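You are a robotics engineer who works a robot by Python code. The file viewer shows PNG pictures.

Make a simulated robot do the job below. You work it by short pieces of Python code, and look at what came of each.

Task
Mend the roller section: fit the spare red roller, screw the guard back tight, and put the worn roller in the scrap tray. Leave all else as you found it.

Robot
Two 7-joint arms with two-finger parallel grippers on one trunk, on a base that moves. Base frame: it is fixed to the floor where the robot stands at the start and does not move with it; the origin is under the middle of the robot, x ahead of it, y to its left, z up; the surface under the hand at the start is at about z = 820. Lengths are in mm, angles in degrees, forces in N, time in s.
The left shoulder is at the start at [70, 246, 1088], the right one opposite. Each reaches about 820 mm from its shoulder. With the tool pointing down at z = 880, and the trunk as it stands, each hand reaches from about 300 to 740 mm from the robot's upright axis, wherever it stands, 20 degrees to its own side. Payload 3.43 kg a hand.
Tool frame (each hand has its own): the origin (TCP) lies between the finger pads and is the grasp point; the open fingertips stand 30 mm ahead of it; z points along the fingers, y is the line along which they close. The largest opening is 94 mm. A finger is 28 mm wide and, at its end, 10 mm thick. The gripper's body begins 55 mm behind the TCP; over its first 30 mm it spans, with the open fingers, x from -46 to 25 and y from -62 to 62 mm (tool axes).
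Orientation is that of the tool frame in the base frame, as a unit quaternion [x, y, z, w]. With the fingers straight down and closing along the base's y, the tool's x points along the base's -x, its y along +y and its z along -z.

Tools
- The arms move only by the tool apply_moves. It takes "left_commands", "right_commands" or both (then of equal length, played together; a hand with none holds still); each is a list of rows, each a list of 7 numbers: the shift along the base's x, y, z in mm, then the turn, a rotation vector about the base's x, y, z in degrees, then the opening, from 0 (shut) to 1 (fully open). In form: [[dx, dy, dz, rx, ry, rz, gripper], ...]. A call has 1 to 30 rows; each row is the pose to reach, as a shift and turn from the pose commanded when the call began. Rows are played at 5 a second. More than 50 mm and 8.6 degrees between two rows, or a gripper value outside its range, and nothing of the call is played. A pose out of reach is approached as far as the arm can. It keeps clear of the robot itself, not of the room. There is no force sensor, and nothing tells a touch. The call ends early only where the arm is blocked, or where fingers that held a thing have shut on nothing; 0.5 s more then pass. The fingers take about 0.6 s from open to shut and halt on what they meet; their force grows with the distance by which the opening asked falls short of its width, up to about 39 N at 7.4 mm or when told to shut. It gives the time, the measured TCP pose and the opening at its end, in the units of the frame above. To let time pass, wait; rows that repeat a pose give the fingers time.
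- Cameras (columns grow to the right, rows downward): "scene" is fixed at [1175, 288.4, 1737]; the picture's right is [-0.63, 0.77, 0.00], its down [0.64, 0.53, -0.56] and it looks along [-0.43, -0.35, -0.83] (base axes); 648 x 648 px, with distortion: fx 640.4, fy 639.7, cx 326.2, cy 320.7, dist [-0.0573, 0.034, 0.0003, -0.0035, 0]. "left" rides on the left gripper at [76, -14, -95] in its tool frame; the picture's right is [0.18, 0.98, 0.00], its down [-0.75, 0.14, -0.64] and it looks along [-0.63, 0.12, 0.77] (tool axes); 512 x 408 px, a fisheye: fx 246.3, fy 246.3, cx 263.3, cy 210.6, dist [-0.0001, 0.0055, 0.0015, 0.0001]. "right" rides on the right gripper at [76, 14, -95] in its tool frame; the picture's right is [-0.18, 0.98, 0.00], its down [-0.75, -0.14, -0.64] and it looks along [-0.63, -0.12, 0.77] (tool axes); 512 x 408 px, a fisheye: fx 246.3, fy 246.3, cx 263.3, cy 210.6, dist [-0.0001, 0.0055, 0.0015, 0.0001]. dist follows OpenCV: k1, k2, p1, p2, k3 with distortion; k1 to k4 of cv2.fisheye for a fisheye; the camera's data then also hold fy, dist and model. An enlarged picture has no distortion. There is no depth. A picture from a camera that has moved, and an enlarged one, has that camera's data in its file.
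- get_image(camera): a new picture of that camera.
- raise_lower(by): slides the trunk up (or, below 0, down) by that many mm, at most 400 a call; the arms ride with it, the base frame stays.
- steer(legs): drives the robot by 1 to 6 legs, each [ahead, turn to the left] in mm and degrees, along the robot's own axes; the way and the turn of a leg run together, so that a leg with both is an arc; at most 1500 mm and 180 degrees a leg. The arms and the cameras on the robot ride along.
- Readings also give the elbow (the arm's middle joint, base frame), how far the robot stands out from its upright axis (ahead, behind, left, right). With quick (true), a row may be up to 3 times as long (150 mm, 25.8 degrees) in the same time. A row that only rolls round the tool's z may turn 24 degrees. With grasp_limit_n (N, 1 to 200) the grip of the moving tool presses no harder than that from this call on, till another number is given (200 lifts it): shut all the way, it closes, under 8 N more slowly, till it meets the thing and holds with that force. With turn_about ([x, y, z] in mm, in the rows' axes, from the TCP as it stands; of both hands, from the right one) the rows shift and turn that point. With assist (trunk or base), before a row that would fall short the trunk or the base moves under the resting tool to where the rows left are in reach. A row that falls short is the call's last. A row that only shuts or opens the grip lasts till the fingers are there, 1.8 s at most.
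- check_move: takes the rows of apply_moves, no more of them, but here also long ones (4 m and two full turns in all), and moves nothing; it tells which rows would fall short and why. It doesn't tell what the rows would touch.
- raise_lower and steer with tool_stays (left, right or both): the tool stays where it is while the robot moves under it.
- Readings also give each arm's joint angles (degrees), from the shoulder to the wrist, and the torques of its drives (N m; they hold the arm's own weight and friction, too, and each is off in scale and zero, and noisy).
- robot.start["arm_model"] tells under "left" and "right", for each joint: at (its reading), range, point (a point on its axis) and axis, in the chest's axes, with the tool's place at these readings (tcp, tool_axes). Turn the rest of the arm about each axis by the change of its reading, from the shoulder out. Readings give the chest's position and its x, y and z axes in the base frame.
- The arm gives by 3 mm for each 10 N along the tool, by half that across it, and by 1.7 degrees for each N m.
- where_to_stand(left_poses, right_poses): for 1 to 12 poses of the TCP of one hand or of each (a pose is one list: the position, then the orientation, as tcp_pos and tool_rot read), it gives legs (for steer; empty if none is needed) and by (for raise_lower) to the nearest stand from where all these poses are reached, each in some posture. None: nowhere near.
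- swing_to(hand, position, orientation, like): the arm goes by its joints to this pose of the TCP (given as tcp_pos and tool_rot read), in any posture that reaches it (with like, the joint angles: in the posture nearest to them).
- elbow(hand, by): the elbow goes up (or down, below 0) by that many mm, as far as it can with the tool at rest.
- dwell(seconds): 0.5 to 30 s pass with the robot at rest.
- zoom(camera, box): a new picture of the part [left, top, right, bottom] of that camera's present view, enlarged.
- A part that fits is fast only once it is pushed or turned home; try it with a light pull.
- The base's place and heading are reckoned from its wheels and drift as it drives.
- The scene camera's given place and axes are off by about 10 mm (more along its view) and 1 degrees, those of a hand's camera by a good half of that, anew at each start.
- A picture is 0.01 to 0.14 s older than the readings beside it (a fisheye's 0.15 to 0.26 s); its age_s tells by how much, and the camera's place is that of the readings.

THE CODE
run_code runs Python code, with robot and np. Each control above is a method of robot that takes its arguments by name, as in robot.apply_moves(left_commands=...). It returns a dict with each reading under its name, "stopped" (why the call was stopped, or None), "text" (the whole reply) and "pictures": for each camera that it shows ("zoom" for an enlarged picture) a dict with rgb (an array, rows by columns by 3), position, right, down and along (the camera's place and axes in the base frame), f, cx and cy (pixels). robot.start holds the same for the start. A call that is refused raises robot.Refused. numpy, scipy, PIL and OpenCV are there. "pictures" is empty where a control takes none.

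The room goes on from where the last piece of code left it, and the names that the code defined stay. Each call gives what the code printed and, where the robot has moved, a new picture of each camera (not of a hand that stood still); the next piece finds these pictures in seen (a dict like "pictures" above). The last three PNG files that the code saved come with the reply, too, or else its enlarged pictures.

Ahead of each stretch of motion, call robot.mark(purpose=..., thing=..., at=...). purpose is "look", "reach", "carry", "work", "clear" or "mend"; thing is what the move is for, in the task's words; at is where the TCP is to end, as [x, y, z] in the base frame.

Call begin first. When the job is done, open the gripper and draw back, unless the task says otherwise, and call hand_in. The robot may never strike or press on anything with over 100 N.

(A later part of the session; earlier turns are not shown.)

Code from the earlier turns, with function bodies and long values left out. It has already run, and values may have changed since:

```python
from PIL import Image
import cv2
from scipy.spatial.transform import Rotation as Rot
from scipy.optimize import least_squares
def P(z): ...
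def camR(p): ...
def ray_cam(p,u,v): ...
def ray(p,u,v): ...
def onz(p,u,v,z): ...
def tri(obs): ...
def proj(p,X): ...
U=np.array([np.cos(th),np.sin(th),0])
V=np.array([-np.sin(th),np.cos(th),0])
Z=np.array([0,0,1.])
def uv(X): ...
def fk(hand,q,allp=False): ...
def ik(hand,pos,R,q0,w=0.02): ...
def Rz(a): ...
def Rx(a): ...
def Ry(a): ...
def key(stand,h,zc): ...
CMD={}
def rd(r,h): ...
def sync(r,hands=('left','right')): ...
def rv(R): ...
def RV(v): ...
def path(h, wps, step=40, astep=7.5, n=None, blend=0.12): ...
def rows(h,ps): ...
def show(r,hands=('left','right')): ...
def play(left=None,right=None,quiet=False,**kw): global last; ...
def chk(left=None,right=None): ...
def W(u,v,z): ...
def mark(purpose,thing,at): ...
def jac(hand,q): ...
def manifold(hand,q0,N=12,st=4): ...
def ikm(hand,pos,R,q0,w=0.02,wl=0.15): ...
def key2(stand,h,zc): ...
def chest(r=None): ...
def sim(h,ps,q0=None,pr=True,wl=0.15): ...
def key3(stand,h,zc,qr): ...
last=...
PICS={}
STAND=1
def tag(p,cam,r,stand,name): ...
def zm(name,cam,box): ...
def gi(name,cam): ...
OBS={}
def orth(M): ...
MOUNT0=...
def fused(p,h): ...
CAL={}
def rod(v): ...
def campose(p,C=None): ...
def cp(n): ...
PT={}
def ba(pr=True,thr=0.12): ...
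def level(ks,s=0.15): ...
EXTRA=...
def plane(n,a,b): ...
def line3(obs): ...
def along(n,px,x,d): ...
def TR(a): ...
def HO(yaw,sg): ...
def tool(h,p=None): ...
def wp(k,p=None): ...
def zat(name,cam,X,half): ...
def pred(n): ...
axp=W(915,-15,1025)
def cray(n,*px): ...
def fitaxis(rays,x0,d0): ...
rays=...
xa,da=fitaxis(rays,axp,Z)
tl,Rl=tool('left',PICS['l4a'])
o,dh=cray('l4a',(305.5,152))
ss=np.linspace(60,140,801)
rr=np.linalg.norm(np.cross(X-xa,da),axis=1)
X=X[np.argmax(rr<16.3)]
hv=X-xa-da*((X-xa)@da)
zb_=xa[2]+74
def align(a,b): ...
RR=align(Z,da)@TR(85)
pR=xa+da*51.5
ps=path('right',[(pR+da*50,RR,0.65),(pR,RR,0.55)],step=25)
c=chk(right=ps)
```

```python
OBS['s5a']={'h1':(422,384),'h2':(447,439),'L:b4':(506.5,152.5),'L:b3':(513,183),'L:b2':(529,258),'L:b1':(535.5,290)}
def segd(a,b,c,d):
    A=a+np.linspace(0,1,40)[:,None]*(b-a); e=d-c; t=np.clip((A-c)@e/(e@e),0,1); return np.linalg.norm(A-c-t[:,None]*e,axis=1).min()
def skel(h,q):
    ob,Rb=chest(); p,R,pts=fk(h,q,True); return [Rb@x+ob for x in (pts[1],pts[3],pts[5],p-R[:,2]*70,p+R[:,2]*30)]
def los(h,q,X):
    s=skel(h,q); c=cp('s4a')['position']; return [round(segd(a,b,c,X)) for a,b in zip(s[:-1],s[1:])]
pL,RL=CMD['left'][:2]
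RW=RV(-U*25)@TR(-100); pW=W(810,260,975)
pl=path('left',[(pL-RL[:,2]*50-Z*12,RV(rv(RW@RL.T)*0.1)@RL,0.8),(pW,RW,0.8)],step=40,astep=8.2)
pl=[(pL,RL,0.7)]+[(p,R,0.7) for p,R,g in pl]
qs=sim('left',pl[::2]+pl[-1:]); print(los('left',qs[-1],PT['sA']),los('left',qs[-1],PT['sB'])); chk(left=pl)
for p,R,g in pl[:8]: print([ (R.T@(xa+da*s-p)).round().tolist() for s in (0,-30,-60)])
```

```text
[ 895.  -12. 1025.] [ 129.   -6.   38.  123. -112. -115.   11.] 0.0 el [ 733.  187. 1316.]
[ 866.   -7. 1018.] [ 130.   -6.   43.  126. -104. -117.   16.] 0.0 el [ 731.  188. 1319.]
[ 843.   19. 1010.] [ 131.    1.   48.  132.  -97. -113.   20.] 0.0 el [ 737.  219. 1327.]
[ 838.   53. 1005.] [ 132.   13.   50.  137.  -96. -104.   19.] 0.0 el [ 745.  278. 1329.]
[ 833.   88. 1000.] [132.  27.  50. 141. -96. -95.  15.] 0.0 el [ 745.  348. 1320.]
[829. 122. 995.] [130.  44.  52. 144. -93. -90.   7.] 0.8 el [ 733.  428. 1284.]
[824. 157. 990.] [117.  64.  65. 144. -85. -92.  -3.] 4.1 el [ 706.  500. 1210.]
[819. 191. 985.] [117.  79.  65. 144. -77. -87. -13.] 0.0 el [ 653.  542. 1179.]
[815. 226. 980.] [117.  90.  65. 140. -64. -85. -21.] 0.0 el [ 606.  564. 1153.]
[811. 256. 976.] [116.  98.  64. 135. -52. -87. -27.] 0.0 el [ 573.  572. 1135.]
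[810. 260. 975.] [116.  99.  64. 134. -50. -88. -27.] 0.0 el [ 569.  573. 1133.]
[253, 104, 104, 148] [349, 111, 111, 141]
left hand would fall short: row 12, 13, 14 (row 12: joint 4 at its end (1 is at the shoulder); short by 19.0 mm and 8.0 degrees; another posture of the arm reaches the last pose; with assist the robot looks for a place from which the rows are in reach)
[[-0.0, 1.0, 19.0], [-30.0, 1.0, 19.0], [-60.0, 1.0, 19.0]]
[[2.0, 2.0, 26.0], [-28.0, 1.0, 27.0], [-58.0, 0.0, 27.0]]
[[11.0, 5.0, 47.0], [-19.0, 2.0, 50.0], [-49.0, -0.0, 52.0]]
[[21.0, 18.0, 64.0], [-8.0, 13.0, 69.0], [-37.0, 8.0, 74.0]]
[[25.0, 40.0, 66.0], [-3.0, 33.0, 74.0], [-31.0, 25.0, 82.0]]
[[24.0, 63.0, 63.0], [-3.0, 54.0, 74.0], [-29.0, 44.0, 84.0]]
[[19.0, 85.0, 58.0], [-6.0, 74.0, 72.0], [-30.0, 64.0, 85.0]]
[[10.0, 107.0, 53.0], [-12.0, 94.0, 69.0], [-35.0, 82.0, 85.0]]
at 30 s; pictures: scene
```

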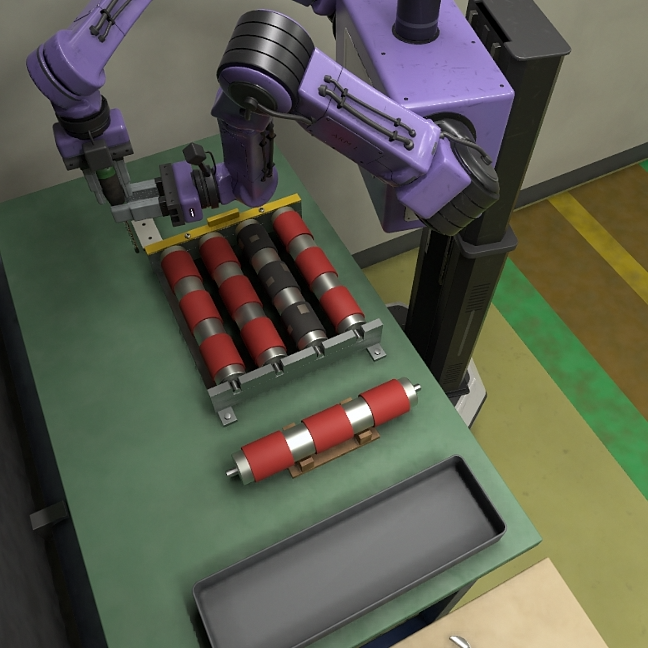

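```python
def Ri(Ra,Rb_,f): return RV(rv(Rb_@Ra.T)*f)@Ra
for pw,tl_,a in (((850,240,965),22,-100),((800,300,975),25,-100),((900,230,970),20,-110)):
    RW=RV(-U*tl_)@TR(a); pW=W(*pw)
    pl=path('left',[(pL-RL[:,2]*52-Z*12,Ri(RL,RW,0.12)),(W(865,110,985),Ri(RL,RW,0.55)),(pW,RW)],step=40,astep=8.2)
    pl=[(pL,RL,0.7)]+[(p,R,0.7) for p,R,g in pl]
    qs=sim('left',pl[3::4]+pl[-1:]); print(los('left',qs[-1],PT['sA']),los('left',qs[-1],PT['sB']),los('left',qs[-1],PT['h2']))
```

```text
[ 849.    1. 1013.] [ 133.   -6.   46.  128.  -97. -112.   19.] 0.0 el [ 721.  187. 1331.]
[856.  64. 996.] [132.  18.  48. 134. -97. -94.  14.] 0.0 el [ 745.  304. 1329.]
[862. 132. 982.] [133.  47.  47. 136. -89. -77.  -3.] 0.0 el [ 725.  441. 1283.]
[854. 204. 971.] [133.  75.  45. 132. -66. -76. -22.] 0.0 el [ 657.  536. 1203.]
[850. 240. 965.] [133.  86.  44. 126. -52. -81. -28.] 0.0 el [ 623.  557. 1166.]
[252, 110, 113, 161] [335, 81, 81, 124] [372, 105, 105, 144]
[ 851.   -1. 1014.] [ 132.   -6.   46.  128.  -98. -112.   19.] 0.0 el [ 722.  187. 1330.]
[855.  58. 998.] [133.  16.  48. 135. -98. -94.  15.] 0.0 el [ 745.  297. 1330.]
[859. 126. 984.] [134.  45.  46. 138. -93. -77.  -1.] 0.0 el [ 725.  436. 1289.]
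[825. 225. 979.] [135.  88.  46. 141. -70. -85. -22.] 0.0 el [ 615.  561. 1161.]
[800. 300. 975.] [ 130.  110.   54.  134.  -47. -101.  -27.] 0.0 el [ 530.  572. 1090.]
[800. 300. 975.] [ 130.  110.   54.  134.  -47. -101.  -27.] 0.0 el [ 530.  572. 1090.]
[253, 128, 128, 170] [349, 143, 143, 173] [393, 172, 172, 202]
[ 850.    1. 1013.] [ 133.   -6.   45.  129.  -99. -111.   18.] 0.0 el [ 720.  188. 1333.]
[856.  64. 996.] [133.  18.  47. 135. -99. -92.  10.] 0.0 el [ 743.  306. 1332.]
[871. 130. 982.] [134.  46.  45. 135. -90. -75. -10.] 0.0 el [ 724.  439. 1287.]
[890. 197. 974.] [131.  68.  46. 124. -64. -73. -34.] 0.0 el [ 681.  516. 1223.]
[900. 230. 970.] [129.  73.  46. 115. -47. -77. -42.] 0.0 el [ 667.  530. 1203.]
[232, 114, 144, 189] [291, 74, 74, 121] [320, 74, 74, 123]
at 30 s; pictures: none, as the robot has not moved
```

```python
RW=RV(-U*25)@TR(-100); pW=W(825,255,970)
pl=path('left',[(pL-RL[:,2]*52-Z*12,Ri(RL,RW,0.12)),(W(865,110,985),Ri(RL,RW,0.55)),(pW,RW)],step=40,astep=8.2)
pl=[(pL,RL,0.7)]+[(p,R,0.7) for p,R,g in pl]
c=chk(left=pl)
if 'short' not in c['text']:
    mark('clear','screwdriver',pW); r=play(left=pl); WAIT=(pW,RW); PL_OUT=pl
    tip=xa-da*118
    zat('s6a','scene',tip+[0,0,60],54); zat('l6a','left',tip+[0,0,45],50); zat('r6a','right',tip+[0,0,10],30)
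```

```text
every row is in reach
left pos [ 855.5 -118.5  970. ] uv [825.43 254.15 970.  ] d [ 0.03 -0.95  0.  ] dR [-0.   -0.1  -0.07] w 65.4 
   q [145.6, 98.6, 35.0, 131.4, -51.9, -90.6, -25.4] tq [5.26, -6.39, 7.61, -0.83, 0.46, 0.23, -0.17] elb [ 585.  569. 1117.]
t 35.0 stopped None chest [381.2, -107.7, 1153.1] [380.9, -109.8, -37.8]
at 35 s; pictures: scene, left, 078_zoom.png, 080_zoom.png, 082_zoom.png
```

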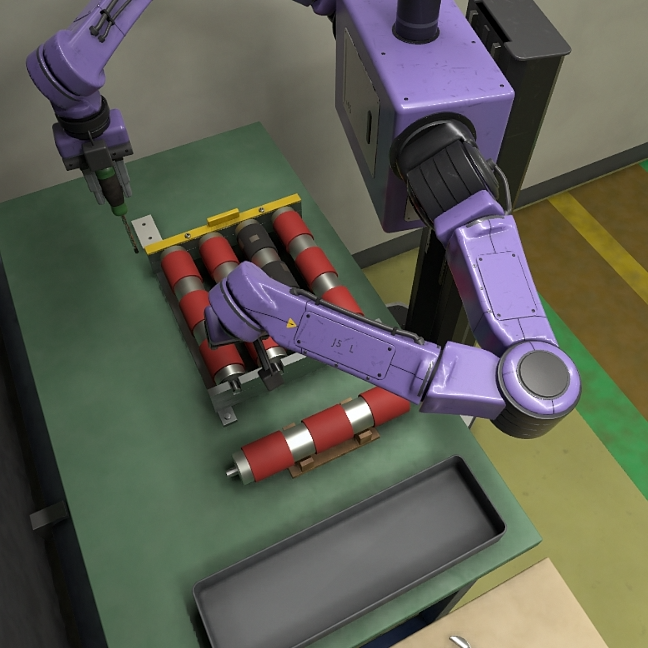

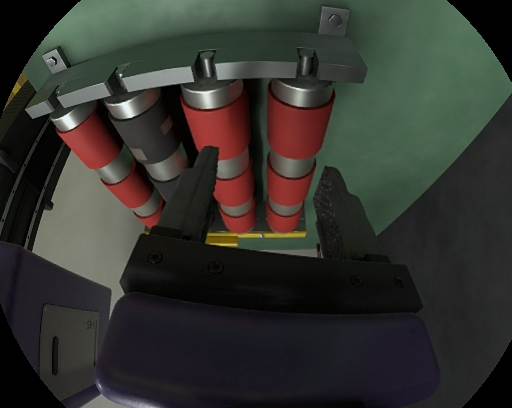

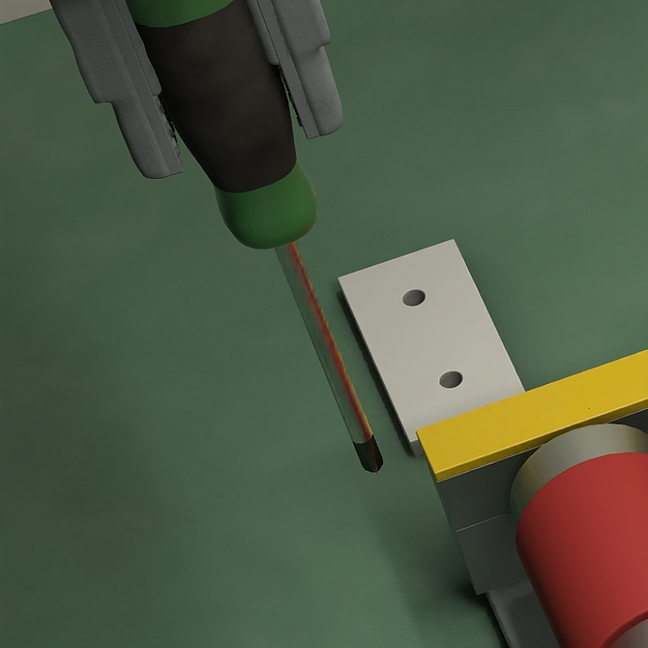

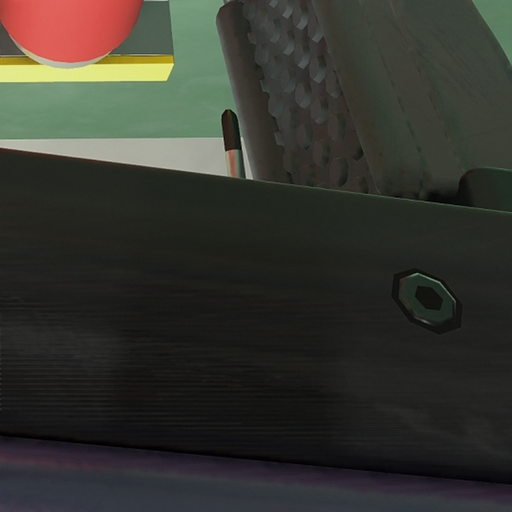

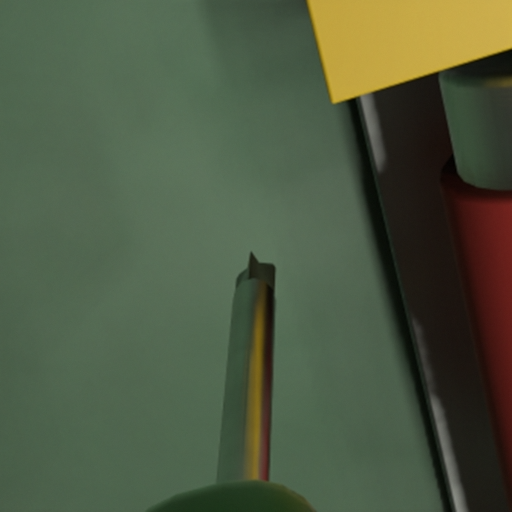

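```python
zm('l6b','left',[236,200,316,260]); pred('l6b'); zm('l6c','left',[280,0,380,100]); pred('l6c'); zm('r6b','right',[245,0,345,100]); pred('r6b'); pred('r6a'); pred('l6a')
```

```text
l6b {'h1': (319.0, 245.1), 'h2': (329.7, 203.6), 'b_fr': (366.5, 264.0), 'b_nr': (262.2, 263.2), 'g_fi': (440.7, 273.3), 'g_fo': (428.6, 296.2), 'sB': (158.7, 293.9), 'b_nl': (276.7, 180.6), 'b_fl': (395.2, 181.2), 'f_fr': (365.2, 138.3), 'L:mp59': (458.7, 50.2)}
l6c {}
r6b {'h1': (94.4, 7.5), 'h2': (127.3, 170.8), 'g_fi': (142.4, 488.2), 'g_fo': (130.1, 433.2), 'sB': (349.6, 405.3), 'b_nl': (191.6, 221.3), 'b_fl': (91.3, 259.0), 'f_fr': (155.6, 371.0)}
r6a {'g_fi': (331.6, 109.5)}
l6a {'h1': (83.3, 43.8), 'h2': (90.8, 14.4), 'b_fr': (117.0, 57.2), 'b_nr': (43.0, 56.6), 'g_fi': (169.5, 63.8), 'g_fo': (161.0, 80.1), 'L:b3': (429.7, 300.1)}
at 35 s; pictures: 084_zoom.png, 085_zoom.png, 086_zoom.png
```

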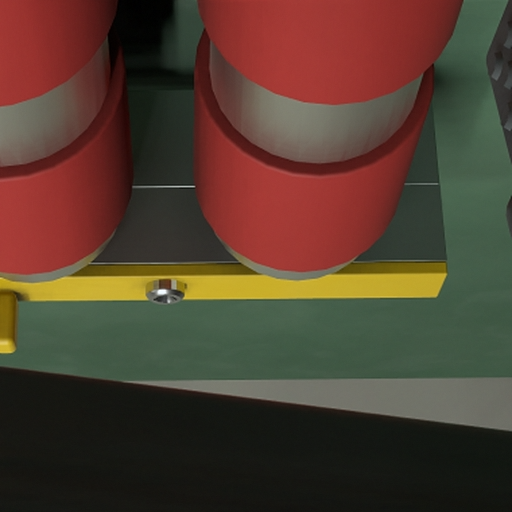

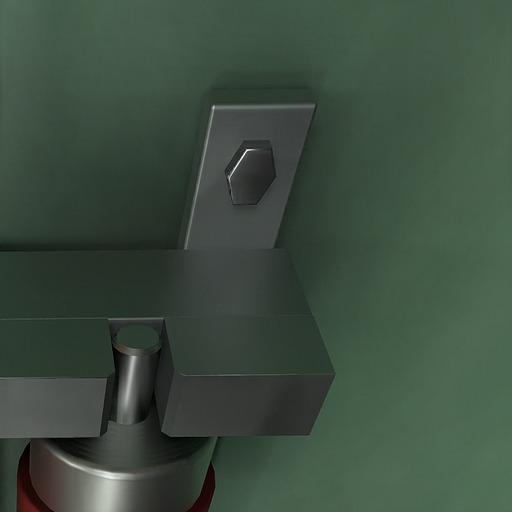

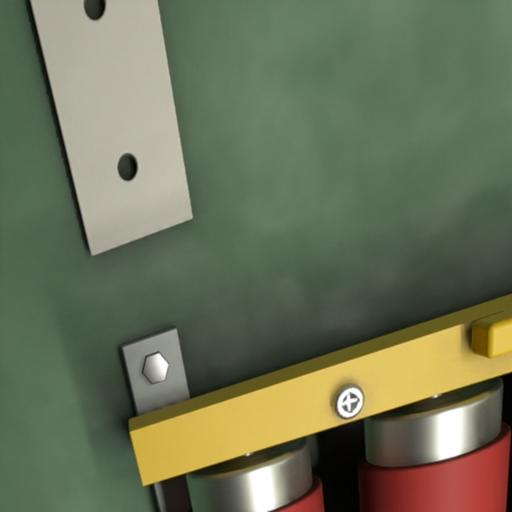

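```python
zat('r6c','right',PT['sB'],12); zat('r6d','right',PT['sA'],12); zm('l6d','left',[95,45,235,125]); pred('r6c'); pred('r6d'); pred('l6d')
```

```text
r6c {'sB': (252.9, 259.9)}
r6d {'sA': (236.4, 268.1)}
l6d {'L:pm59': (487.1, 496.2), 'w_ni': (132.7, 301.5), 'w_no': (93.6, 244.6), 'w_fi': (197.5, 300.5), 'w_fo': (166.6, 248.9)}
at 35 s; pictures: 088_zoom.png, 090_zoom.png, 091_zoom.png
```

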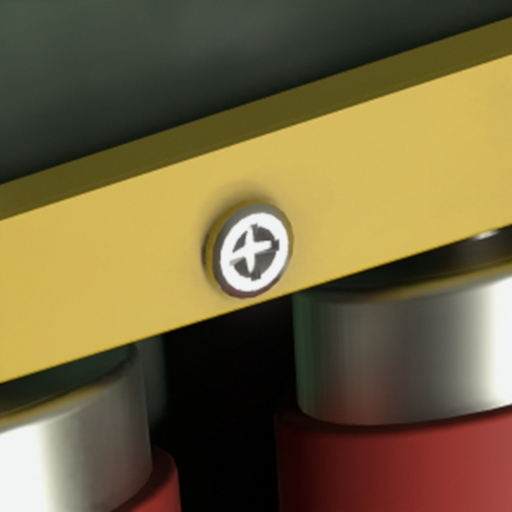

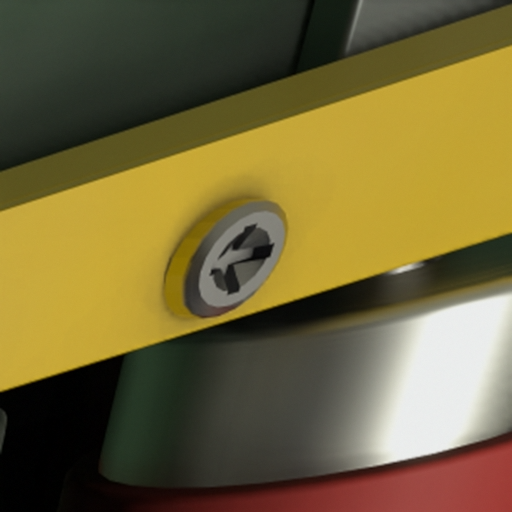

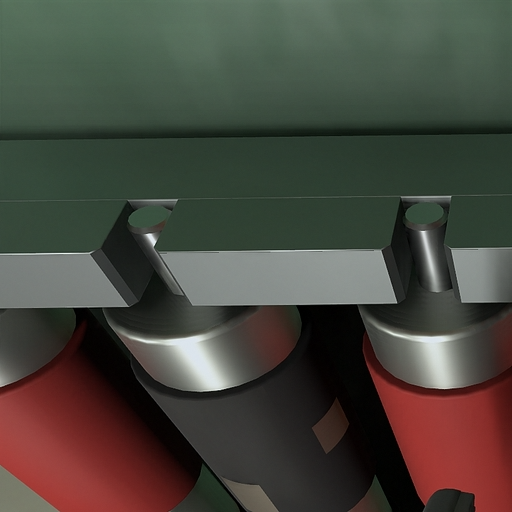

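```python
OBS['l6b']={'g_fi':(447,274),'g_fo':(437,297),'sB':(167,297)}
OBS['l6a']={'g_fi':(174,64),'g_fo':(167,80.5),'R:tip':(228,109),'R:col':(233,150)}
OBS['l6c']={'f_fl':(252,177),'k_fo':(335,374),'k_fi':(310,435)}
OBS['r6b']={'h1':(94.5,4.5),'h2':(127.5,167),'g_fi':(143.5,485),'g_fo':(130,430),'b_nl':(192,217.5),'b_fl':(91.5,255),'f_fr':(155.5,368)}
OBS['r6a']={'g_fi':(333,103),'R:col':(255,292)}
OBS['r6c']={'sB':(254.5,252.5)}; OBS['r6d']={'sA':(241.5,259)}
OBS['l6d']={'w_ni':(127,306),'w_no':(91,252),'w_fi':(192,305),'w_fo':(162,251)}
OBS['s6a']={'R:tip':(376,471),'R:col':(364,438),'h1':(413.5,297.5),'h2':(450.5,379.5),'b_fr':(338,277),'b_nr':(454,239.5),'g_fi':(436,474),'g_fo':(417,431)}
ba(pr=['sA','sB','h1','h2','R:tip','R:col','g_fi','g_fo','g_ni','g_no','w_ni','w_no','w_fi','w_fo','k_fo','k_fi','k_ni','k_no'])
print('pose corr',{k:v for k,v in CAL.items() if not isinstance(k,str) and k[1]==last['t']})
def ang(n,a,b,z):
    e=uv(onz(cp(n),*b,z)-onz(cp(n),*a,z)); return round(np.degrees(np.arctan2(e[1],e[0])),1),round(np.hypot(e[0],e[1]),1)
z_=PT['sB'][2]
print(ang('r6c',(229,260),(280,244),z_),ang('r6c',(253,224),(255.5,280),z_),ang('r6d',(211,272),(272,249),z_),ang('r6d',(250,226),(232,293),z_), 'head',ang('r6c',(213,262),(294,240),z_-1))
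tr,Rr=tool('right',PICS['r6a']); print('tool yaw',np.degrees(np.arctan2(-Rr[:,0]@V,-Rr[:,0]@U)))
zat('r6e','right',wp('R:col',PICS['r6a']),8)
p=PICS['r6e']; c=proj(cp('r6e'),wp('R:col',p))[0].astype(int); print(c,proj(cp('r6e'),wp('R:tip',p)))
def crop(n,c,h,s,fn,gain=1.0):
    im=PICS[n]['rgb'][max(c[1]-h,0):c[1]+h,max(c[0]-h,0):c[0]+h]; im=np.clip(im*gain,0,255).astype(np.uint8); Image.fromarray(cv2.resize(im,None,fx=s,fy=s,interpolation=cv2.INTER_CUBIC)).save(fn)
crop('r6e',c,60,5,'c1.png',2.0); crop('s6a',(370,455),30,10,'c2.png',2.2)
```

```text
cost 1012.1355283983584 n 643
scene [-0.37 15.59 12.11  0.5   0.19  0.24] +- [1.79 1.93 1.85 0.09 0.1  0.08]
left [  4.18  -4.44 -10.14   0.22  -0.16  -0.26] +- [0.39 0.22 0.49 0.08 0.09 0.08]
right [  5.62   6.58 -12.65  -0.57   0.3    0.04] +- [0.42 0.22 0.5  0.07 0.08 0.08]
('stand', 0) [ 0.17 -0.71  0.11] +- [1.03 1.4  0.1 ]
h1 [ 877.55 -158.22  827.13] +- [0.45 0.45 0.7 ]
h2 [ 877.36 -118.13  827.13] +- [0.42 0.41 0.7 ]
g_ni [596.46 -30.05 884.82] +- [0.67 0.64 0.55]
g_no [596.28 -48.13 884.84] +- [0.67 0.64 0.55]
g_fi [896.7  -28.19 884.81] +- [0.31 0.31 0.52]
g_fo [896.58 -47.32 884.89] +- [0.34 0.34 0.53]
sA [674.41 -36.03 889.33] +- [0.53 0.5  0.57]
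sB [818.79 -35.34 889.35] +- [0.36 0.35 0.56]
k_no [594.05 284.26 881.  ] +- [0.95 0.94 1.1 ]
k_ni [595.26 271.28 882.14] +- [0.93 0.93 1.09]
k_fo [894.91 285.97 879.39] +- [0.55 1.28 1.86]
k_fi [894.35 273.35 881.37] +- [0.53 1.33 1.77]
w_ni [699.07 271.49 882.25] +- [0.79 0.69 0.86]
w_no [699.1  285.   881.34] +- [0.79 0.69 0.88]
w_fi [716.58 271.67 881.95] +- [0.75 0.68 0.86]
w_fo [717.17 285.26 881.73] +- [0.76 0.68 0.89]
R:tip [510.35 -36.16 714.77] +- [370.3   25.84 395.75]
R:col [ -2.13   1.19 154.  ] +- [0.37 0.27 0.66]
big [('z6', 'g_ni', np.float64(0.13)), ('z6', 'g_fi', np.float64(0.14)), ('z6', 'sA', np.float64(0.12)), ('z6', 'sB', np.float64(0.2)), ('l2', 'L:b1', np.float64(0.14)), ('l2', 'L:b2', np.float64(0.13)), ('l2', 'L:b4', np.float64(0.16)), ('r2c', 'sdtip', np.float64(0.12)), ('r4d', 'w_ni', np.float64(0.12)), ('l6a', 'R:tip', np.float64(20.34))]
pose corr {('left', 35.0): array([ 0.48, -0.62,  0.04,  0.07, -0.01, -0.52]), ('right', 35.0): array([ 0.19,  0.33,  0.13,  0.03, -0.01,  0.  ])}
(np.float64(-179.8), np.float64(6.6)) (np.float64(89.1), np.float64(6.5)) (np.float64(-176.2), np.float64(6.4)) (np.float64(89.9), np.float64(6.3)) head (np.float64(178.0), np.float64(10.5))
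tool yaw 84.94087816106999
[253 260] [[ -441.04 -3484.41]]
at 35 s; pictures: c1.png, c2.png
```

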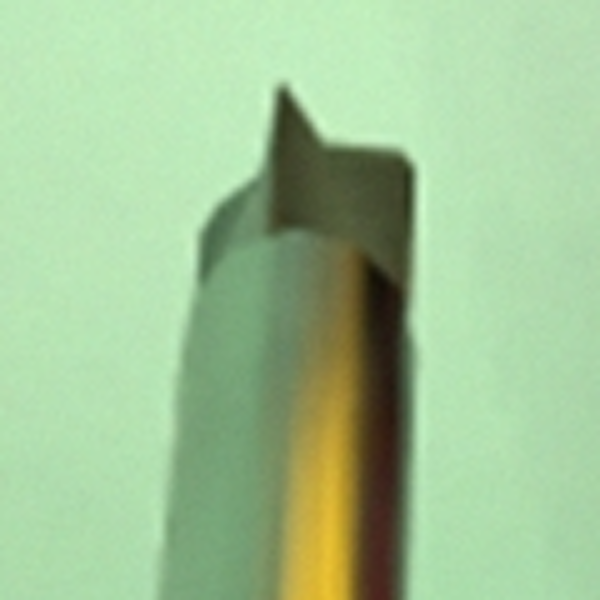

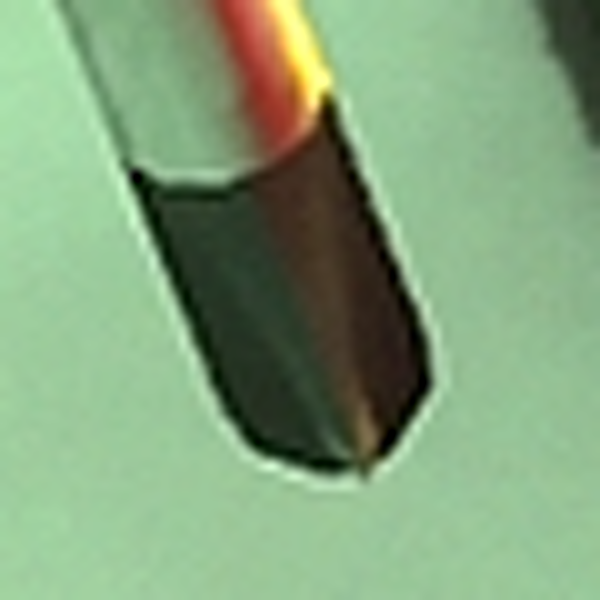

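```python
PT['R:tip']=np.array([-2,1,169.]); CAL[('left',35.0)]=np.zeros(6)
KEY=['sA','sB','h1','h2','R:tip','R:col']
ba(pr=KEY+['g_fi','g_fo','g_ni','g_no','w_ni','w_no','w_fi','w_fo','k_fo','k_fi','k_ni','k_no'])
print('pose corr',{k:v for k,v in CAL.items() if not isinstance(k,str) and k[1]==last['t']})
tr,Rr=tool('right',PICS['r6a']); print('cmd diff',tr-CMD['right'][0],rv(Rr@CMD['right'][1].T))
rays=[cray('s6a',(353,442),(373,434)),cray('s6a',(276,249),(296,241)),cray('s6a',(218,205),(312,183)),cray('r6a',(235,291),(275,291)),cray('r6a',(217,480),(270,480)),cray('l6a',(225,151),(242,149))]
x_,d_=fitaxis(rays,wp('R:tip',PICS['r6a']),-Z); print(Rr.T@(x_-tr),Rr.T@d_*100)
tg=PT['sB']+[0,0,12]; Rt=TR(-90); pt=tg-Rt@PT['R:tip']
ps=path('right',[(pt,Rt)],astep=8.2); sim('right',ps[::3]+ps[-1:]);
```

```text
cost 54.8310391833562 n 643
scene [ 0.84 13.43 13.02  0.45  0.3   0.25] +- [1.77 1.92 1.83 0.09 0.1  0.08]
left [ 4.28 -4.45 -9.9   0.16 -0.18 -0.16] +- [0.39 0.21 0.49 0.08 0.08 0.08]
right [  5.69   6.57 -12.45  -0.6    0.31   0.09] +- [0.42 0.22 0.5  0.07 0.08 0.08]
('stand', 0) [ 0.42 -1.06  0.15] +- [1.03 1.41 0.1 ]
h1 [ 877.52 -157.78  827.36] +- [0.46 0.45 0.7 ]
h2 [ 877.38 -117.75  827.36] +- [0.42 0.41 0.7 ]
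g_ni [596.72 -29.76 885.05] +- [0.67 0.64 0.55]
g_no [596.54 -47.84 885.08] +- [0.66 0.64 0.55]
g_fi [896.81 -27.98 885.04] +- [0.32 0.31 0.52]
g_fo [896.72 -47.04 885.15] +- [0.35 0.34 0.53]
sA [674.64 -35.73 889.49] +- [0.53 0.5  0.57]
sB [818.98 -35.09 889.52] +- [0.36 0.35 0.57]
k_no [594.45 284.41 881.4 ] +- [0.94 0.93 1.1 ]
k_ni [595.66 271.43 882.53] +- [0.93 0.92 1.09]
k_fo [895.28 284.76 877.32] +- [0.54 1.29 1.88]
k_fi [894.68 272.07 879.44] +- [0.51 1.32 1.77]
w_ni [699.51 271.58 882.53] +- [0.78 0.67 0.86]
w_no [699.56 285.03 881.66] +- [0.79 0.68 0.88]
w_fi [716.94 271.79 882.28] +- [0.74 0.66 0.86]
w_fo [717.56 285.34 882.11] +- [0.75 0.66 0.89]
R:tip [ -1.09   1.07 169.57] +- [1.2  0.52 0.93]
R:col [ -2.1    1.3  153.79] +- [0.37 0.27 0.66]
big [('z6', 'g_ni', np.float64(0.17)), ('z6', 'g_fi', np.float64(0.16)), ('z6', 'sA', np.float64(0.13)), ('z6', 'sB', np.float64(0.22)), ('l2', 'L:b2', np.float64(0.13)), ('l2', 'L:b4', np.float64(0.2))]
pose corr {('left', 35.0): array([-0.14, -0.48, -0.32,  0.  , -0.07, -0.32]), ('right', 35.0): array([ 0.42,  0.37,  0.16,  0.04, -0.02,  0.  ])}
cmd diff [ 0.86 -1.67 -0.11] [ 0.31 -0.12 -0.06]
res [ 0.2   0.08 -0.07  0.09  0.   -0.12]
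[ -3.13   1.32 169.57] [-1.31  0.86 99.99]
[ 913.  -17. 1076.] [122.   1.  63.  68. -20. -99. -10.] 0.0 el [ 655. -227. 1296.]
[ 901.  -19. 1076.] [127.   1.  58.  72. -16. -94.   9.] 0.0 el [ 644. -226. 1315.]
[ 888.  -21. 1075.] [132.   0.  53.  77. -12. -88.  29.] 0.0 el [ 629. -221. 1335.]
[ 875.  -24. 1074.] [138.  -1.  48.  81.  -7. -83.  49.] 0.0 el [ 613. -212. 1355.]
[ 862.  -26. 1074.] [144.  -3.  43.  85.  -1. -79.  68.] 0.0 el [ 595. -198. 1372.]
[ 848.  -28. 1073.] [147.  -3.  41.  89.   1. -76.  90.] 0.0 el [ 583. -195. 1382.]
[ 835.  -31. 1072.] [148.  -1.  43.  93.  -2. -75. 116.] 0.0 el [ 578. -207. 1386.]
[ 822.  -33. 1071.] [149.   1.  44.  97.  -3. -74. 140.] 0.0 el [ 570. -213. 1391.]
[ 818.  -34. 1071.] [152.  -1.  41.  98.   0. -72. 145.] 0.0 el [ 561. -202. 1398.]
at 35 s; pictures: none, as the robot has not moved
```

```python
import inspect
CMD['right'][0],CMD['right'][1]=tr,Rr
TIP=np.array([-2.7,1.35,169.5]); AX=np.array([-0.012,0.008,1.]); AX/=np.linalg.norm(AX)
def SD(tip,a):
    R=TR(a)@align(AX,Z); return (np.array(tip,float)-R@TIP,R,0.0)
tg=PT['sB']+[0,0,7]
ps=path('right',[SD((wp('R:tip',PICS['r6a'])+tg)/2+[0,0,8],-3),SD(tg+[0,0,9]+W(6,1,0),-70),SD(tg,-90)],astep=8.2); c=chk(right=ps)
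if 'short' not in c['text']:
    mark('reach','guard screw',ps[-1][0]); r=play(right=ps); TIPC=tg.copy(); AC=-90
    zat('s7a','scene',tg+[0,0,30],54); zat('l7a','left',tg,22); zat('r7a','right',tg,22)
    for n in ('s7a','l7a','r7a'): pred(n)
```

```text
every row is in reach
right pos [ 727.5 -375.9 1065.9] uv [ 818.2   -33.23 1065.9 ] d [-0.2   1.41 -0.15] dR [ 0.17 -0.18 -0.01] w 30.6 
   q [157.3, -8.7, 34.5, 98.0, 13.1, -68.8, 134.0] tq [11.12, 6.4, 0.34, -5.8, 0.13, 0.03, 0.01] elb [ 546. -162. 1407.]
t 40.2 stopped None chest [381.3, -107.5, 1152.9] [380.9, -109.8, -37.8]
s7a {'h1': (85.0, 344.3), 'h2': (122.2, 426.8), 'b_fr': (8.7, 324.3), 'b_nr': (125.6, 285.4), 'g_fi': (105.8, 522.2), 'g_fo': (87.1, 478.0), 'sB': (345.3, 409.6), 'b_nl': (199.9, 447.9), 'b_fl': (80.6, 489.8), 'f_fr': (163.7, 556.9), 'R:pm': (442.0, 21.8), 'R:pp': (98.7, 134.0), 'R:tip': (348.8, 401.5), 'R:col': (336.9, 363.0)}
l7a {'h1': (455.7, 163.0), 'h2': (468.4, 111.5), 'b_nr': (385.0, 185.6), 'sB': (255.9, 225.0), 'b_nl': (402.4, 83.1), 'R:tip': (251.0, 249.1), 'R:col': (251.8, 319.9)}
r7a {'sB': (257.1, 254.1), 'R:tip': (243.8, 242.1), 'R:col': (245.6, 287.5)}
at 40 s; pictures: scene, right, 097_zoom.png, 099_zoom.png, 101_zoom.png
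```

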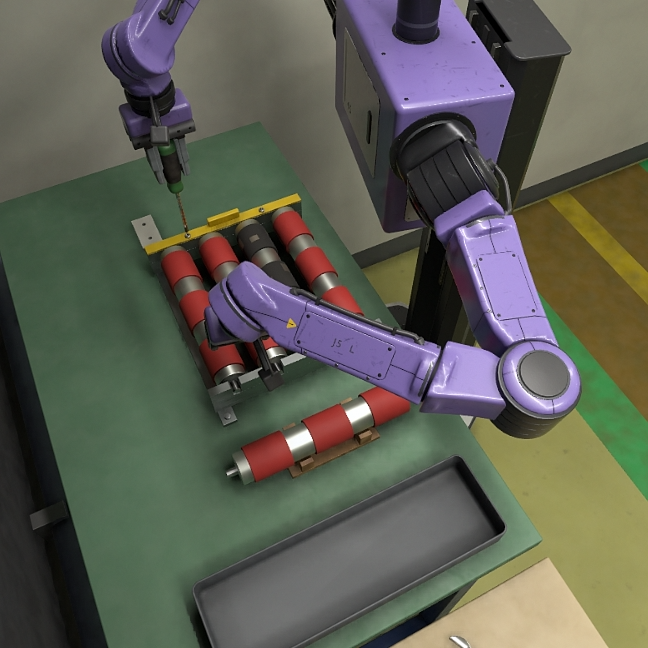

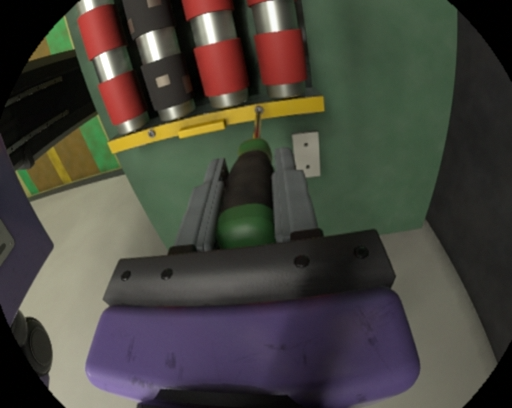

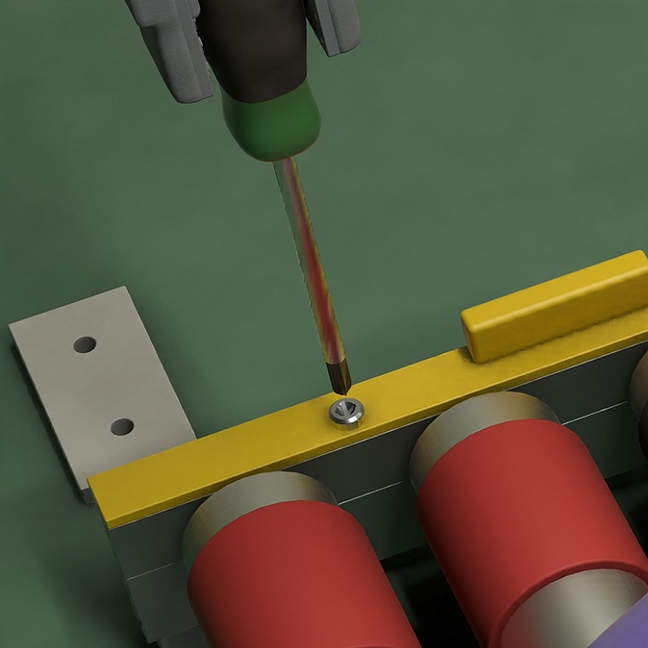

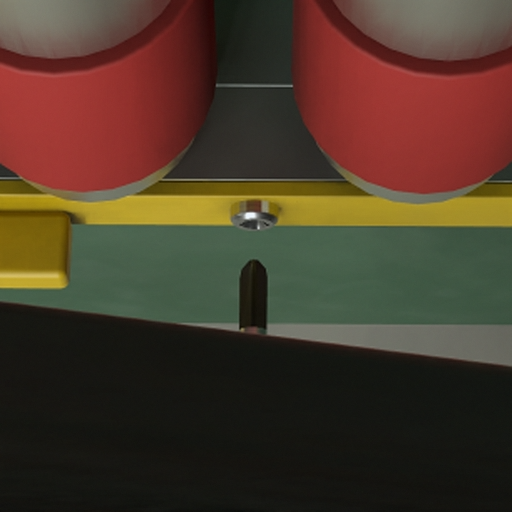

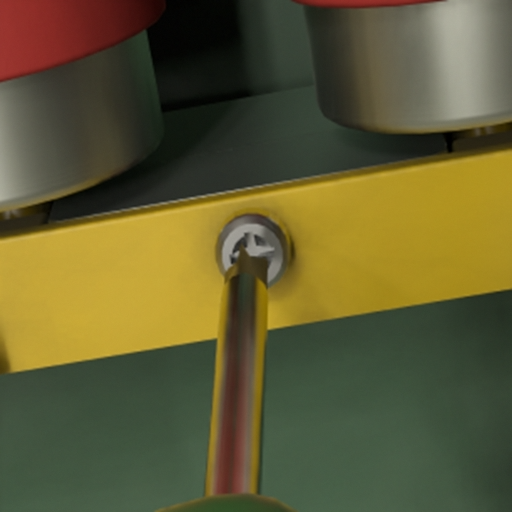

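```python
def rel(X,obs):
    # obs: (pic, pixel of reference X, pixel of feature, height of feature over the point sought)
    A=np.zeros((3,3));b=np.zeros(3);rs=[]
    for n,ps_,pt,h in obs:
        p=cp(n); q=np.array(pt,float)-ps_+proj(p,X)[0]; o,d=ray(p,*q); o=o-Z*h; w=(p['f']/np.linalg.norm(X-o))**2
        M=(np.eye(3)-np.outer(d,d))*w;A+=M;b+=M@o; rs.append((o,d))
    x=np.linalg.solve(A,b); print('rel uvz',uv(x-X),'res',np.array([np.linalg.norm(np.cross(x-o,d)) for o,d in rs])); return x-X
e=rel(PT['sB'],[('s7a',(346,409),(344,395),0),('s7a',(346,409),(335.5,361),15.3),('l7a',(254.5,223),(254,260),0),('l7a',(254.5,223),(253,330),15.3),('r7a',(253,255),(245,287),15.3)])
crop('r7a',(250,260),55,6,'c1.png',1.3); crop('s7a',(342,390),45,7,'c2.png',1.2); crop('l7a',(254,260),80,4,'c3.png',1.3)
```

```text
rel uvz [-0.02  3.64 10.06] res [0.17 0.53 0.18 0.38 0.09]
at 40 s; pictures: c1.png, c2.png, c3.png
```

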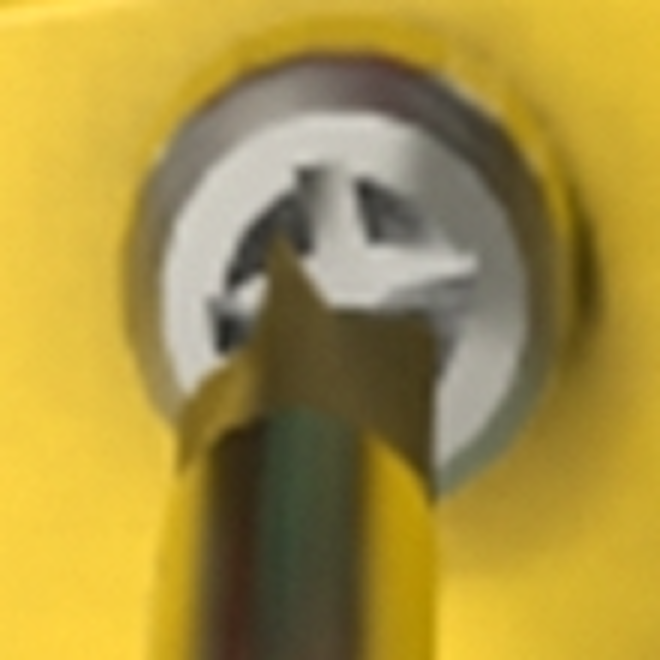

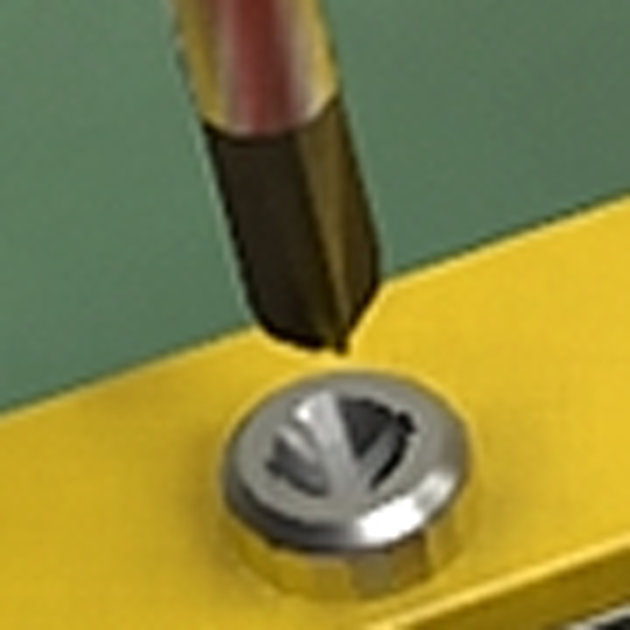

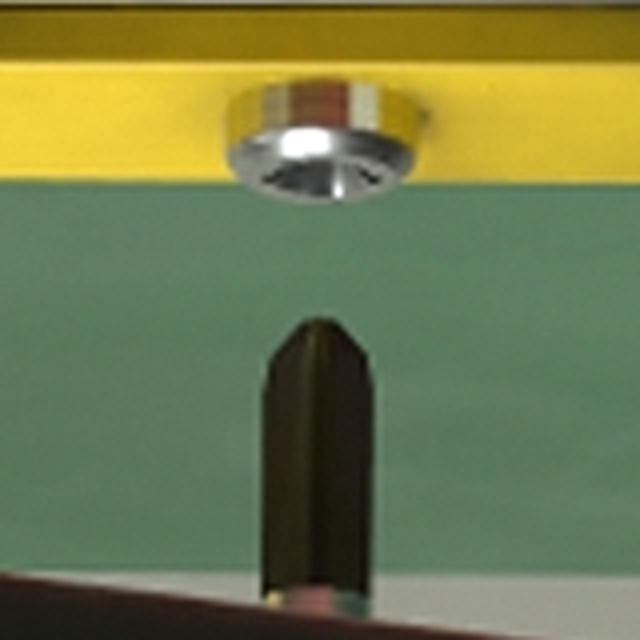

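```python
zm('r7b','right',[250,90,340,185]); pred('r7b'); zm('r7c','right',[100,100,190,170]); pred('r7c'); zat('s7b','scene',CMD['right'][0]+[0,0,20],54); pred('s7b'); pred('s5a')
```

```text
r7b {'h1': (311.2, 420.4), 'h2': (303.4, 311.5), 'b_fr': (371.5, 460.2), 'b_nr': (258.2, 477.6), 'g_fi': (398.9, 39.9), 'g_fo': (399.4, 125.8), 'sB': (72.7, 141.1), 'b_nl': (235.9, 263.5), 'b_fl': (364.3, 240.0), 'f_fr': (308.3, 113.0), 'R:pp': (393.7, 298.8), 'R:tip': (64.7, 133.9), 'R:col': (65.8, 161.1)}
r7c {'g_ni': (99.8, 313.3), 'g_no': (135.0, 365.8), 'sA': (331.0, 293.5), 'f_nr': (268.3, 320.5), 'R:pm': (465.4, 436.1)}
s7b {'R:pm': (555.2, 447.6), 'R:mm': (521.8, 388.0), 'R:pp': (215.3, 558.6), 'R:b2': (406.6, 218.4), 'R:b3': (240.3, 269.2), 'R:b4': (170.4, 290.6)}
s5a {'h1': (422.3, 383.8), 'h2': (447.2, 439.2), 'b_fr': (371.1, 370.4), 'b_nr': (449.5, 344.3), 'g_fi': (436.2, 503.2), 'g_fo': (423.6, 473.5), 'sB': (596.9, 427.6), 'b_nl': (499.3, 453.3), 'b_fl': (419.3, 481.4), 'f_fr': (475.1, 526.4), 'sdtip': (170.5, 645.8), 'L:pp59': (275.9, 234.8), 'L:mp59': (294.2, 283.6), 'L:pm59': (290.2, 343.7), 'L:b1': (535.3, 290.1), 'L:b3': (512.7, 182.3), 'L:b4': (506.3, 152.8), 'R:pm': (172.8, 273.0), 'R:mm': (184.0, 320.2), 'R:pp': (419.7, 208.5), 'R:b2': (157.5, 42.9), 'R:b3': (277.4, 13.8), 'R:b4': (326.5, 2.7), 'L:b2': (528.5, 257.3), 'R:tip': (398.1, 499.6), 'R:col': (389.9, 477.1)}
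at 40 s; pictures: 103_zoom.png, 104_zoom.png, 106_zoom.png
```

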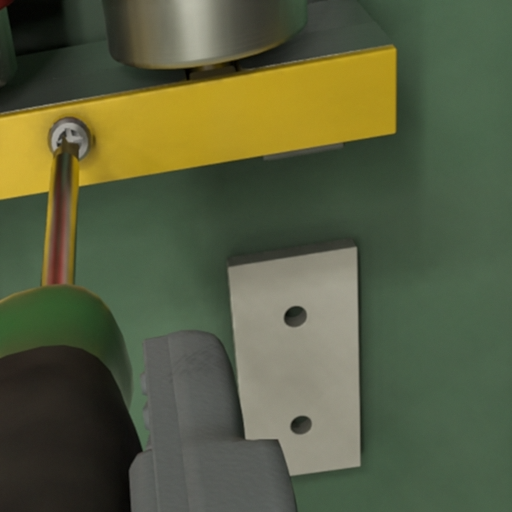

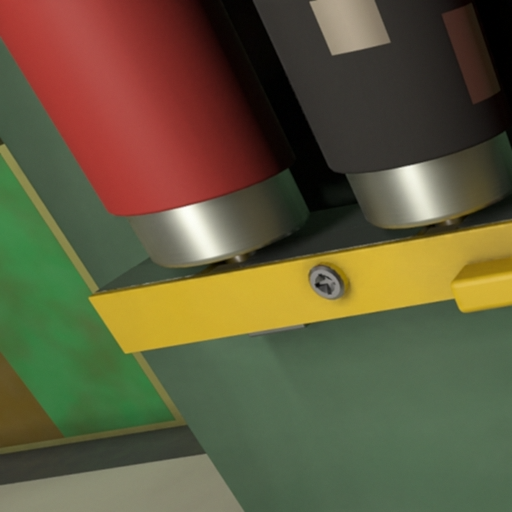

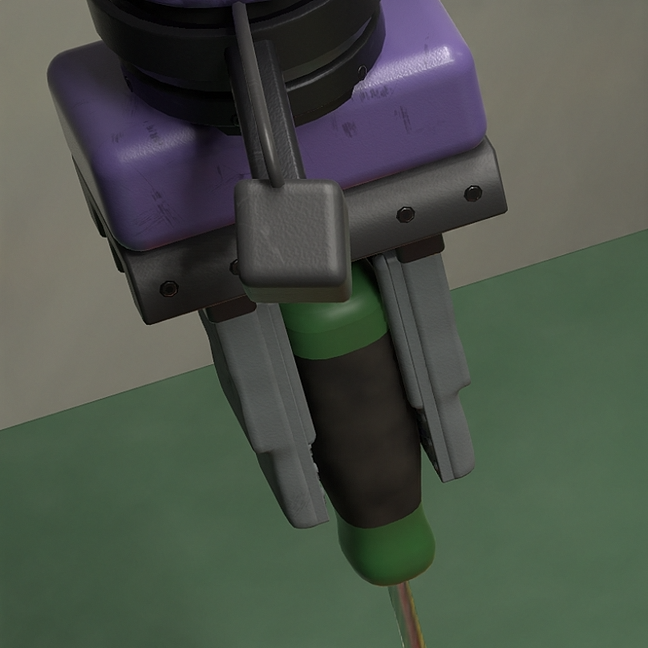

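```python
POSES={'left':[],'right':[]}
def pk(p,h):
    k='pk'+h
    if k not in p:
        q=np.array(p['q'][h]); hit=[t for t,q0,s in POSES[h] if np.abs(q-q0).max()<0.21 and s==p['stand']]
        if not hit: POSES[h].append((p['t'],q,p['stand'])); hit=[p['t']]
        p[k]=(h,hit[0])
    return p[k]
def campose(p,C=None):
    C=CAL if C is None else C; z6_=np.zeros(6); c=p['cam']; m=C.get(c,z6_)
    if c=='scene':
        if 'R0' not in p: p['R0']=orth(camR(p))
        return p['position']+m[:3],p['R0']@rod(m[3:])
    t,R=fused(p,c); e=C.get(pk(p,c),z6_); t=t+e[:3]; R=rod(e[3:])@R
    if p['stand']!=STAND:
        s=C.get(('stand',p['stand']),np.zeros(3)); Rs=rod([0,0,s[2]]); t=Rs@t+np.r_[s[:2],0]; R=Rs@R
    return t+R@(MOUNT0[c][0]+m[:3]),R@MOUNT0[c][1]@rod(m[3:])
def tool(h,p=None):
    p=p or LASTP; t,R=fused(p,h); e=CAL.get(pk(p,h),np.zeros(6)); return t+e[:3],rod(e[3:])@R
_tag=tag
def tag(*a):
    global LASTP; LASTP=_tag(*a); return LASTP
LASTP=PICS['s7b']
def ba(pr=True,thr=0.12,PS=[.7,.7,.7,.15,.15,.15]):
    cnt={}
    for n,o in OBS.items():
        for k in o: cnt.setdefault(k,[]).append(n)
    view=lambda n:pk(PICS[n],PICS[n]['cam']) if PICS[n]['cam']!='scene' else 0
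    names=[k for k,v in cnt.items() if k in PT or (len({view(n) for n in v})>1 and k[1]!=':')]
    par={'scene':[10,10,10,1,1,1],'left':[8,8,8,.6,.6,.6],'right':[8,8,8,.6,.6,.6]}
    for n,o in OBS.items():
        p=PICS[n]
        if p['cam']!='scene':
            par[pk(p,p['cam'])]=PS
            if p['stand']!=STAND: par[('stand',p['stand'])]=[6,6,.7]
        for k in o:
            if k[1]==':': par[pk(p,'left' if k[0]=='L' else 'right')]=PS
    sl={};x0=[];sg=[]
    for k,s in par.items(): sl[k]=slice(len(x0),len(x0)+len(s)); x0+=list(CAL.get(k,np.zeros(len(s)))); sg+=s
    np_=len(x0); sg=np.array(sg,float)
    for k in names: x0+=list(PT[k] if k in PT else tri([(cp(n),*OBS[n][k]) for n in cnt[k]])[0])
    ix={k:i for i,k in enumerate(names)}
    data=[(n,[k for k in o if k in ix],np.array([ray_cam(PICS[n],*o[k]) for k in o if k in ix])) for n,o in OBS.items()]
    data=[d for d in data if d[1]]
    def f(x,det=False):
        C={k:x[s] for k,s in sl.items()}; X=x[np_:].reshape(-1,3); res=[x[:np_]/sg]; D={}
        for n,ks,dc in data:
            p=PICS[n]; t,R=campose(p,C); Y=X[[ix[k] for k in ks]].copy()
            for j,k in enumerate(ks):
                if k[1]==':':
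                    h='left' if k[0]=='L' else 'right'; th_,Rh=fused(p,h); e=C[pk(p,h)]; Y[j]=th_+e[:3]+rod(e[3:])@Rh@Y[j]
            c=(Y-t)@R; c/=np.linalg.norm(c,axis=1)[:,None]
            s=np.hypot(1.0/p['f'],0.0003); res.append(((c-dc)/s).ravel())
            if det: D[n]=dict(zip(ks,np.degrees(np.linalg.norm(c-dc,axis=1))))
        G={k:X[i] for k,i in ix.items()}
        for e in EXTRA: res.append(np.atleast_1d(e(G)))
        return D if det else np.concatenate(res)
    r=least_squares(f,np.array(x0),loss='soft_l1',f_scale=2,x_scale='jac',max_nfev=12); x=r.x
    sd=np.sqrt(np.abs(np.diag(np.linalg.pinv(r.jac.T@r.jac))))
    for k,s in sl.items(): CAL[k]=x[s]
    for k,i in ix.items(): PT[k]=x[np_+3*i:np_+3*i+3]
    print('cost',r.cost,'n',len(r.fun))
    for k,s in sl.items():
        if isinstance(k,str) or k[1]>15: print(k,x[s],'+-',sd[s][[0,2,3]])
    for k,i in ix.items():
        if pr is True or (pr and k in pr): print(k,PT[k] if k[1]==':' else uv(PT[k]),'+-',sd[np_+3*i:np_+3*i+3])
    print('big',[(n,k,round(float(e),2)) for n,d in f(x,True).items() for k,e in d.items() if e>thr])
OBS['r7b']={'h1':(301,425),'h2':(295,316),'b_fr':(361,466),'g_fi':(396,46.5),'g_fo':(396,132.5),'b_nl':(228,267),'b_fl':(357,246)}
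OBS['r7a']={'sB':(252,254.5),'R:col':(245,287)}
OBS['r7c']={'g_ni':(88,298),'g_no':(125,353),'sA':(324,282)}
OBS['s7a']={'sB':(346,409.5),'R:tip':(344,395),'R:col':(335.5,361),'h1':(84.5,344.5),'h2':(122,427),'g_fi':(106,523),'g_fo':(86.5,478.5),'b_fr':(8.5,325),'b_nr':(125,286)}
OBS['s7b']={'R:b2':(405.5,214),'R:b4':(169,288.5)}
OBS['l7a']={'sB':(254.5,223.5),'R:tip':(254,259.5),'R:col':(253,332)}
OBS['l2']={}; OBS['z6']={}
EXTRA.append(lambda G:(G['R:tip']-G['R:col']-[-0.1,0.1,15.5])/[0.1,0.1,0.5])
EXTRA.append(level(['k_no','k_ni','k_fo','k_fi','w_ni','w_no','w_fi','w_fo'],0.3))
ba(pr=KEY+['g_fi','g_fo','g_ni','g_no','w_ni','w_no','w_fi','w_fo','k_fo','k_fi','k_ni','k_no'])
```

```text
cost 87.84457086798074 n 705
scene [ 0.83 13.45 12.91  0.45  0.3   0.27] +- [1.84 2.   0.09]
left [ 4.24 -4.47 -9.95  0.17 -0.17 -0.13] +- [0.46 0.56 0.11]
right [  5.66   6.6  -12.47  -0.59   0.32   0.07] +- [0.44 0.56 0.09]
('left', 18.9) [-0.02 -0.37  0.2  -0.03 -0.01  0.08] +- [0.56 0.59 0.12]
('right', 18.9) [-0.05 -0.01 -0.32 -0.02  0.04 -0.05] +- [0.53 0.53 0.11]
('left', 21.7) [0.16 0.2  0.12 0.04 0.06 0.11] +- [0.4  0.49 0.12]
('right', 28.0) [-0.39 -0.3  -0.2  -0.03  0.06  0.02] +- [0.46 0.54 0.1 ]
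('left', 28.0) [ 0.06  0.61  0.32 -0.01  0.02 -0.02] +- [0.42 0.55 0.15]
('left', 30.3) [-0.17  0.46 -0.31 -0.02 -0.02 -0.01] +- [0.5  0.59 0.15]
('left', 35.0) [ 0.13 -0.9  -0.12  0.01 -0.24 -0.35] +- [0.54 0.52 0.11]
('right', 35.0) [ 0.49  0.38 -0.08  0.05 -0.   -0.01] +- [0.47 0.44 0.12]
('right', 40.2) [ 0.13 -0.23  0.91  0.04 -0.1   1.19] +- [0.44 0.41 0.11]
h1 [ 877.45 -157.92  827.26] +- [0.52 0.52 0.76]
h2 [ 877.3  -117.85  827.26] +- [0.48 0.47 0.75]
g_ni [596.52 -29.64 885.11] +- [0.77 0.73 0.6 ]
g_no [596.41 -47.82 885.13] +- [0.78 0.73 0.6 ]
g_fi [896.85 -27.94 885.08] +- [0.36 0.37 0.58]
g_fo [896.84 -47.01 885.2 ] +- [0.38 0.39 0.59]
sA [674.55 -35.63 889.27] +- [0.63 0.59 0.61]
sB [818.78 -35.13 889.23] +- [0.4  0.41 0.6 ]
k_no [594.52 284.28 881.33] +- [0.99 1.05 0.82]
k_ni [595.37 271.25 881.47] +- [0.98 1.03 0.82]
k_fo [894.5  286.59 881.33] +- [0.63 0.86 0.83]
k_fi [894.7  272.9  881.38] +- [0.6  0.83 0.82]
w_ni [699.46 271.08 881.51] +- [0.83 0.81 0.81]
w_no [699.81 284.8  881.32] +- [0.83 0.82 0.81]
w_fi [717.02 271.34 881.47] +- [0.78 0.79 0.8 ]
w_fo [717.68 284.95 881.42] +- [0.78 0.8  0.81]
R:tip [ -2.     1.16 168.74] +- [0.4  0.31 0.63]
R:col [ -1.9    1.12 153.14] +- [0.39 0.29 0.64]
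big [('r2c', 'sdtip', 0.14), ('l6b', 'sB', 0.14), ('l7a', 'sB', 0.16), ('l7a', 'R:col', 0.16)]
at 40 s; pictures: none, as the robot has not moved
```

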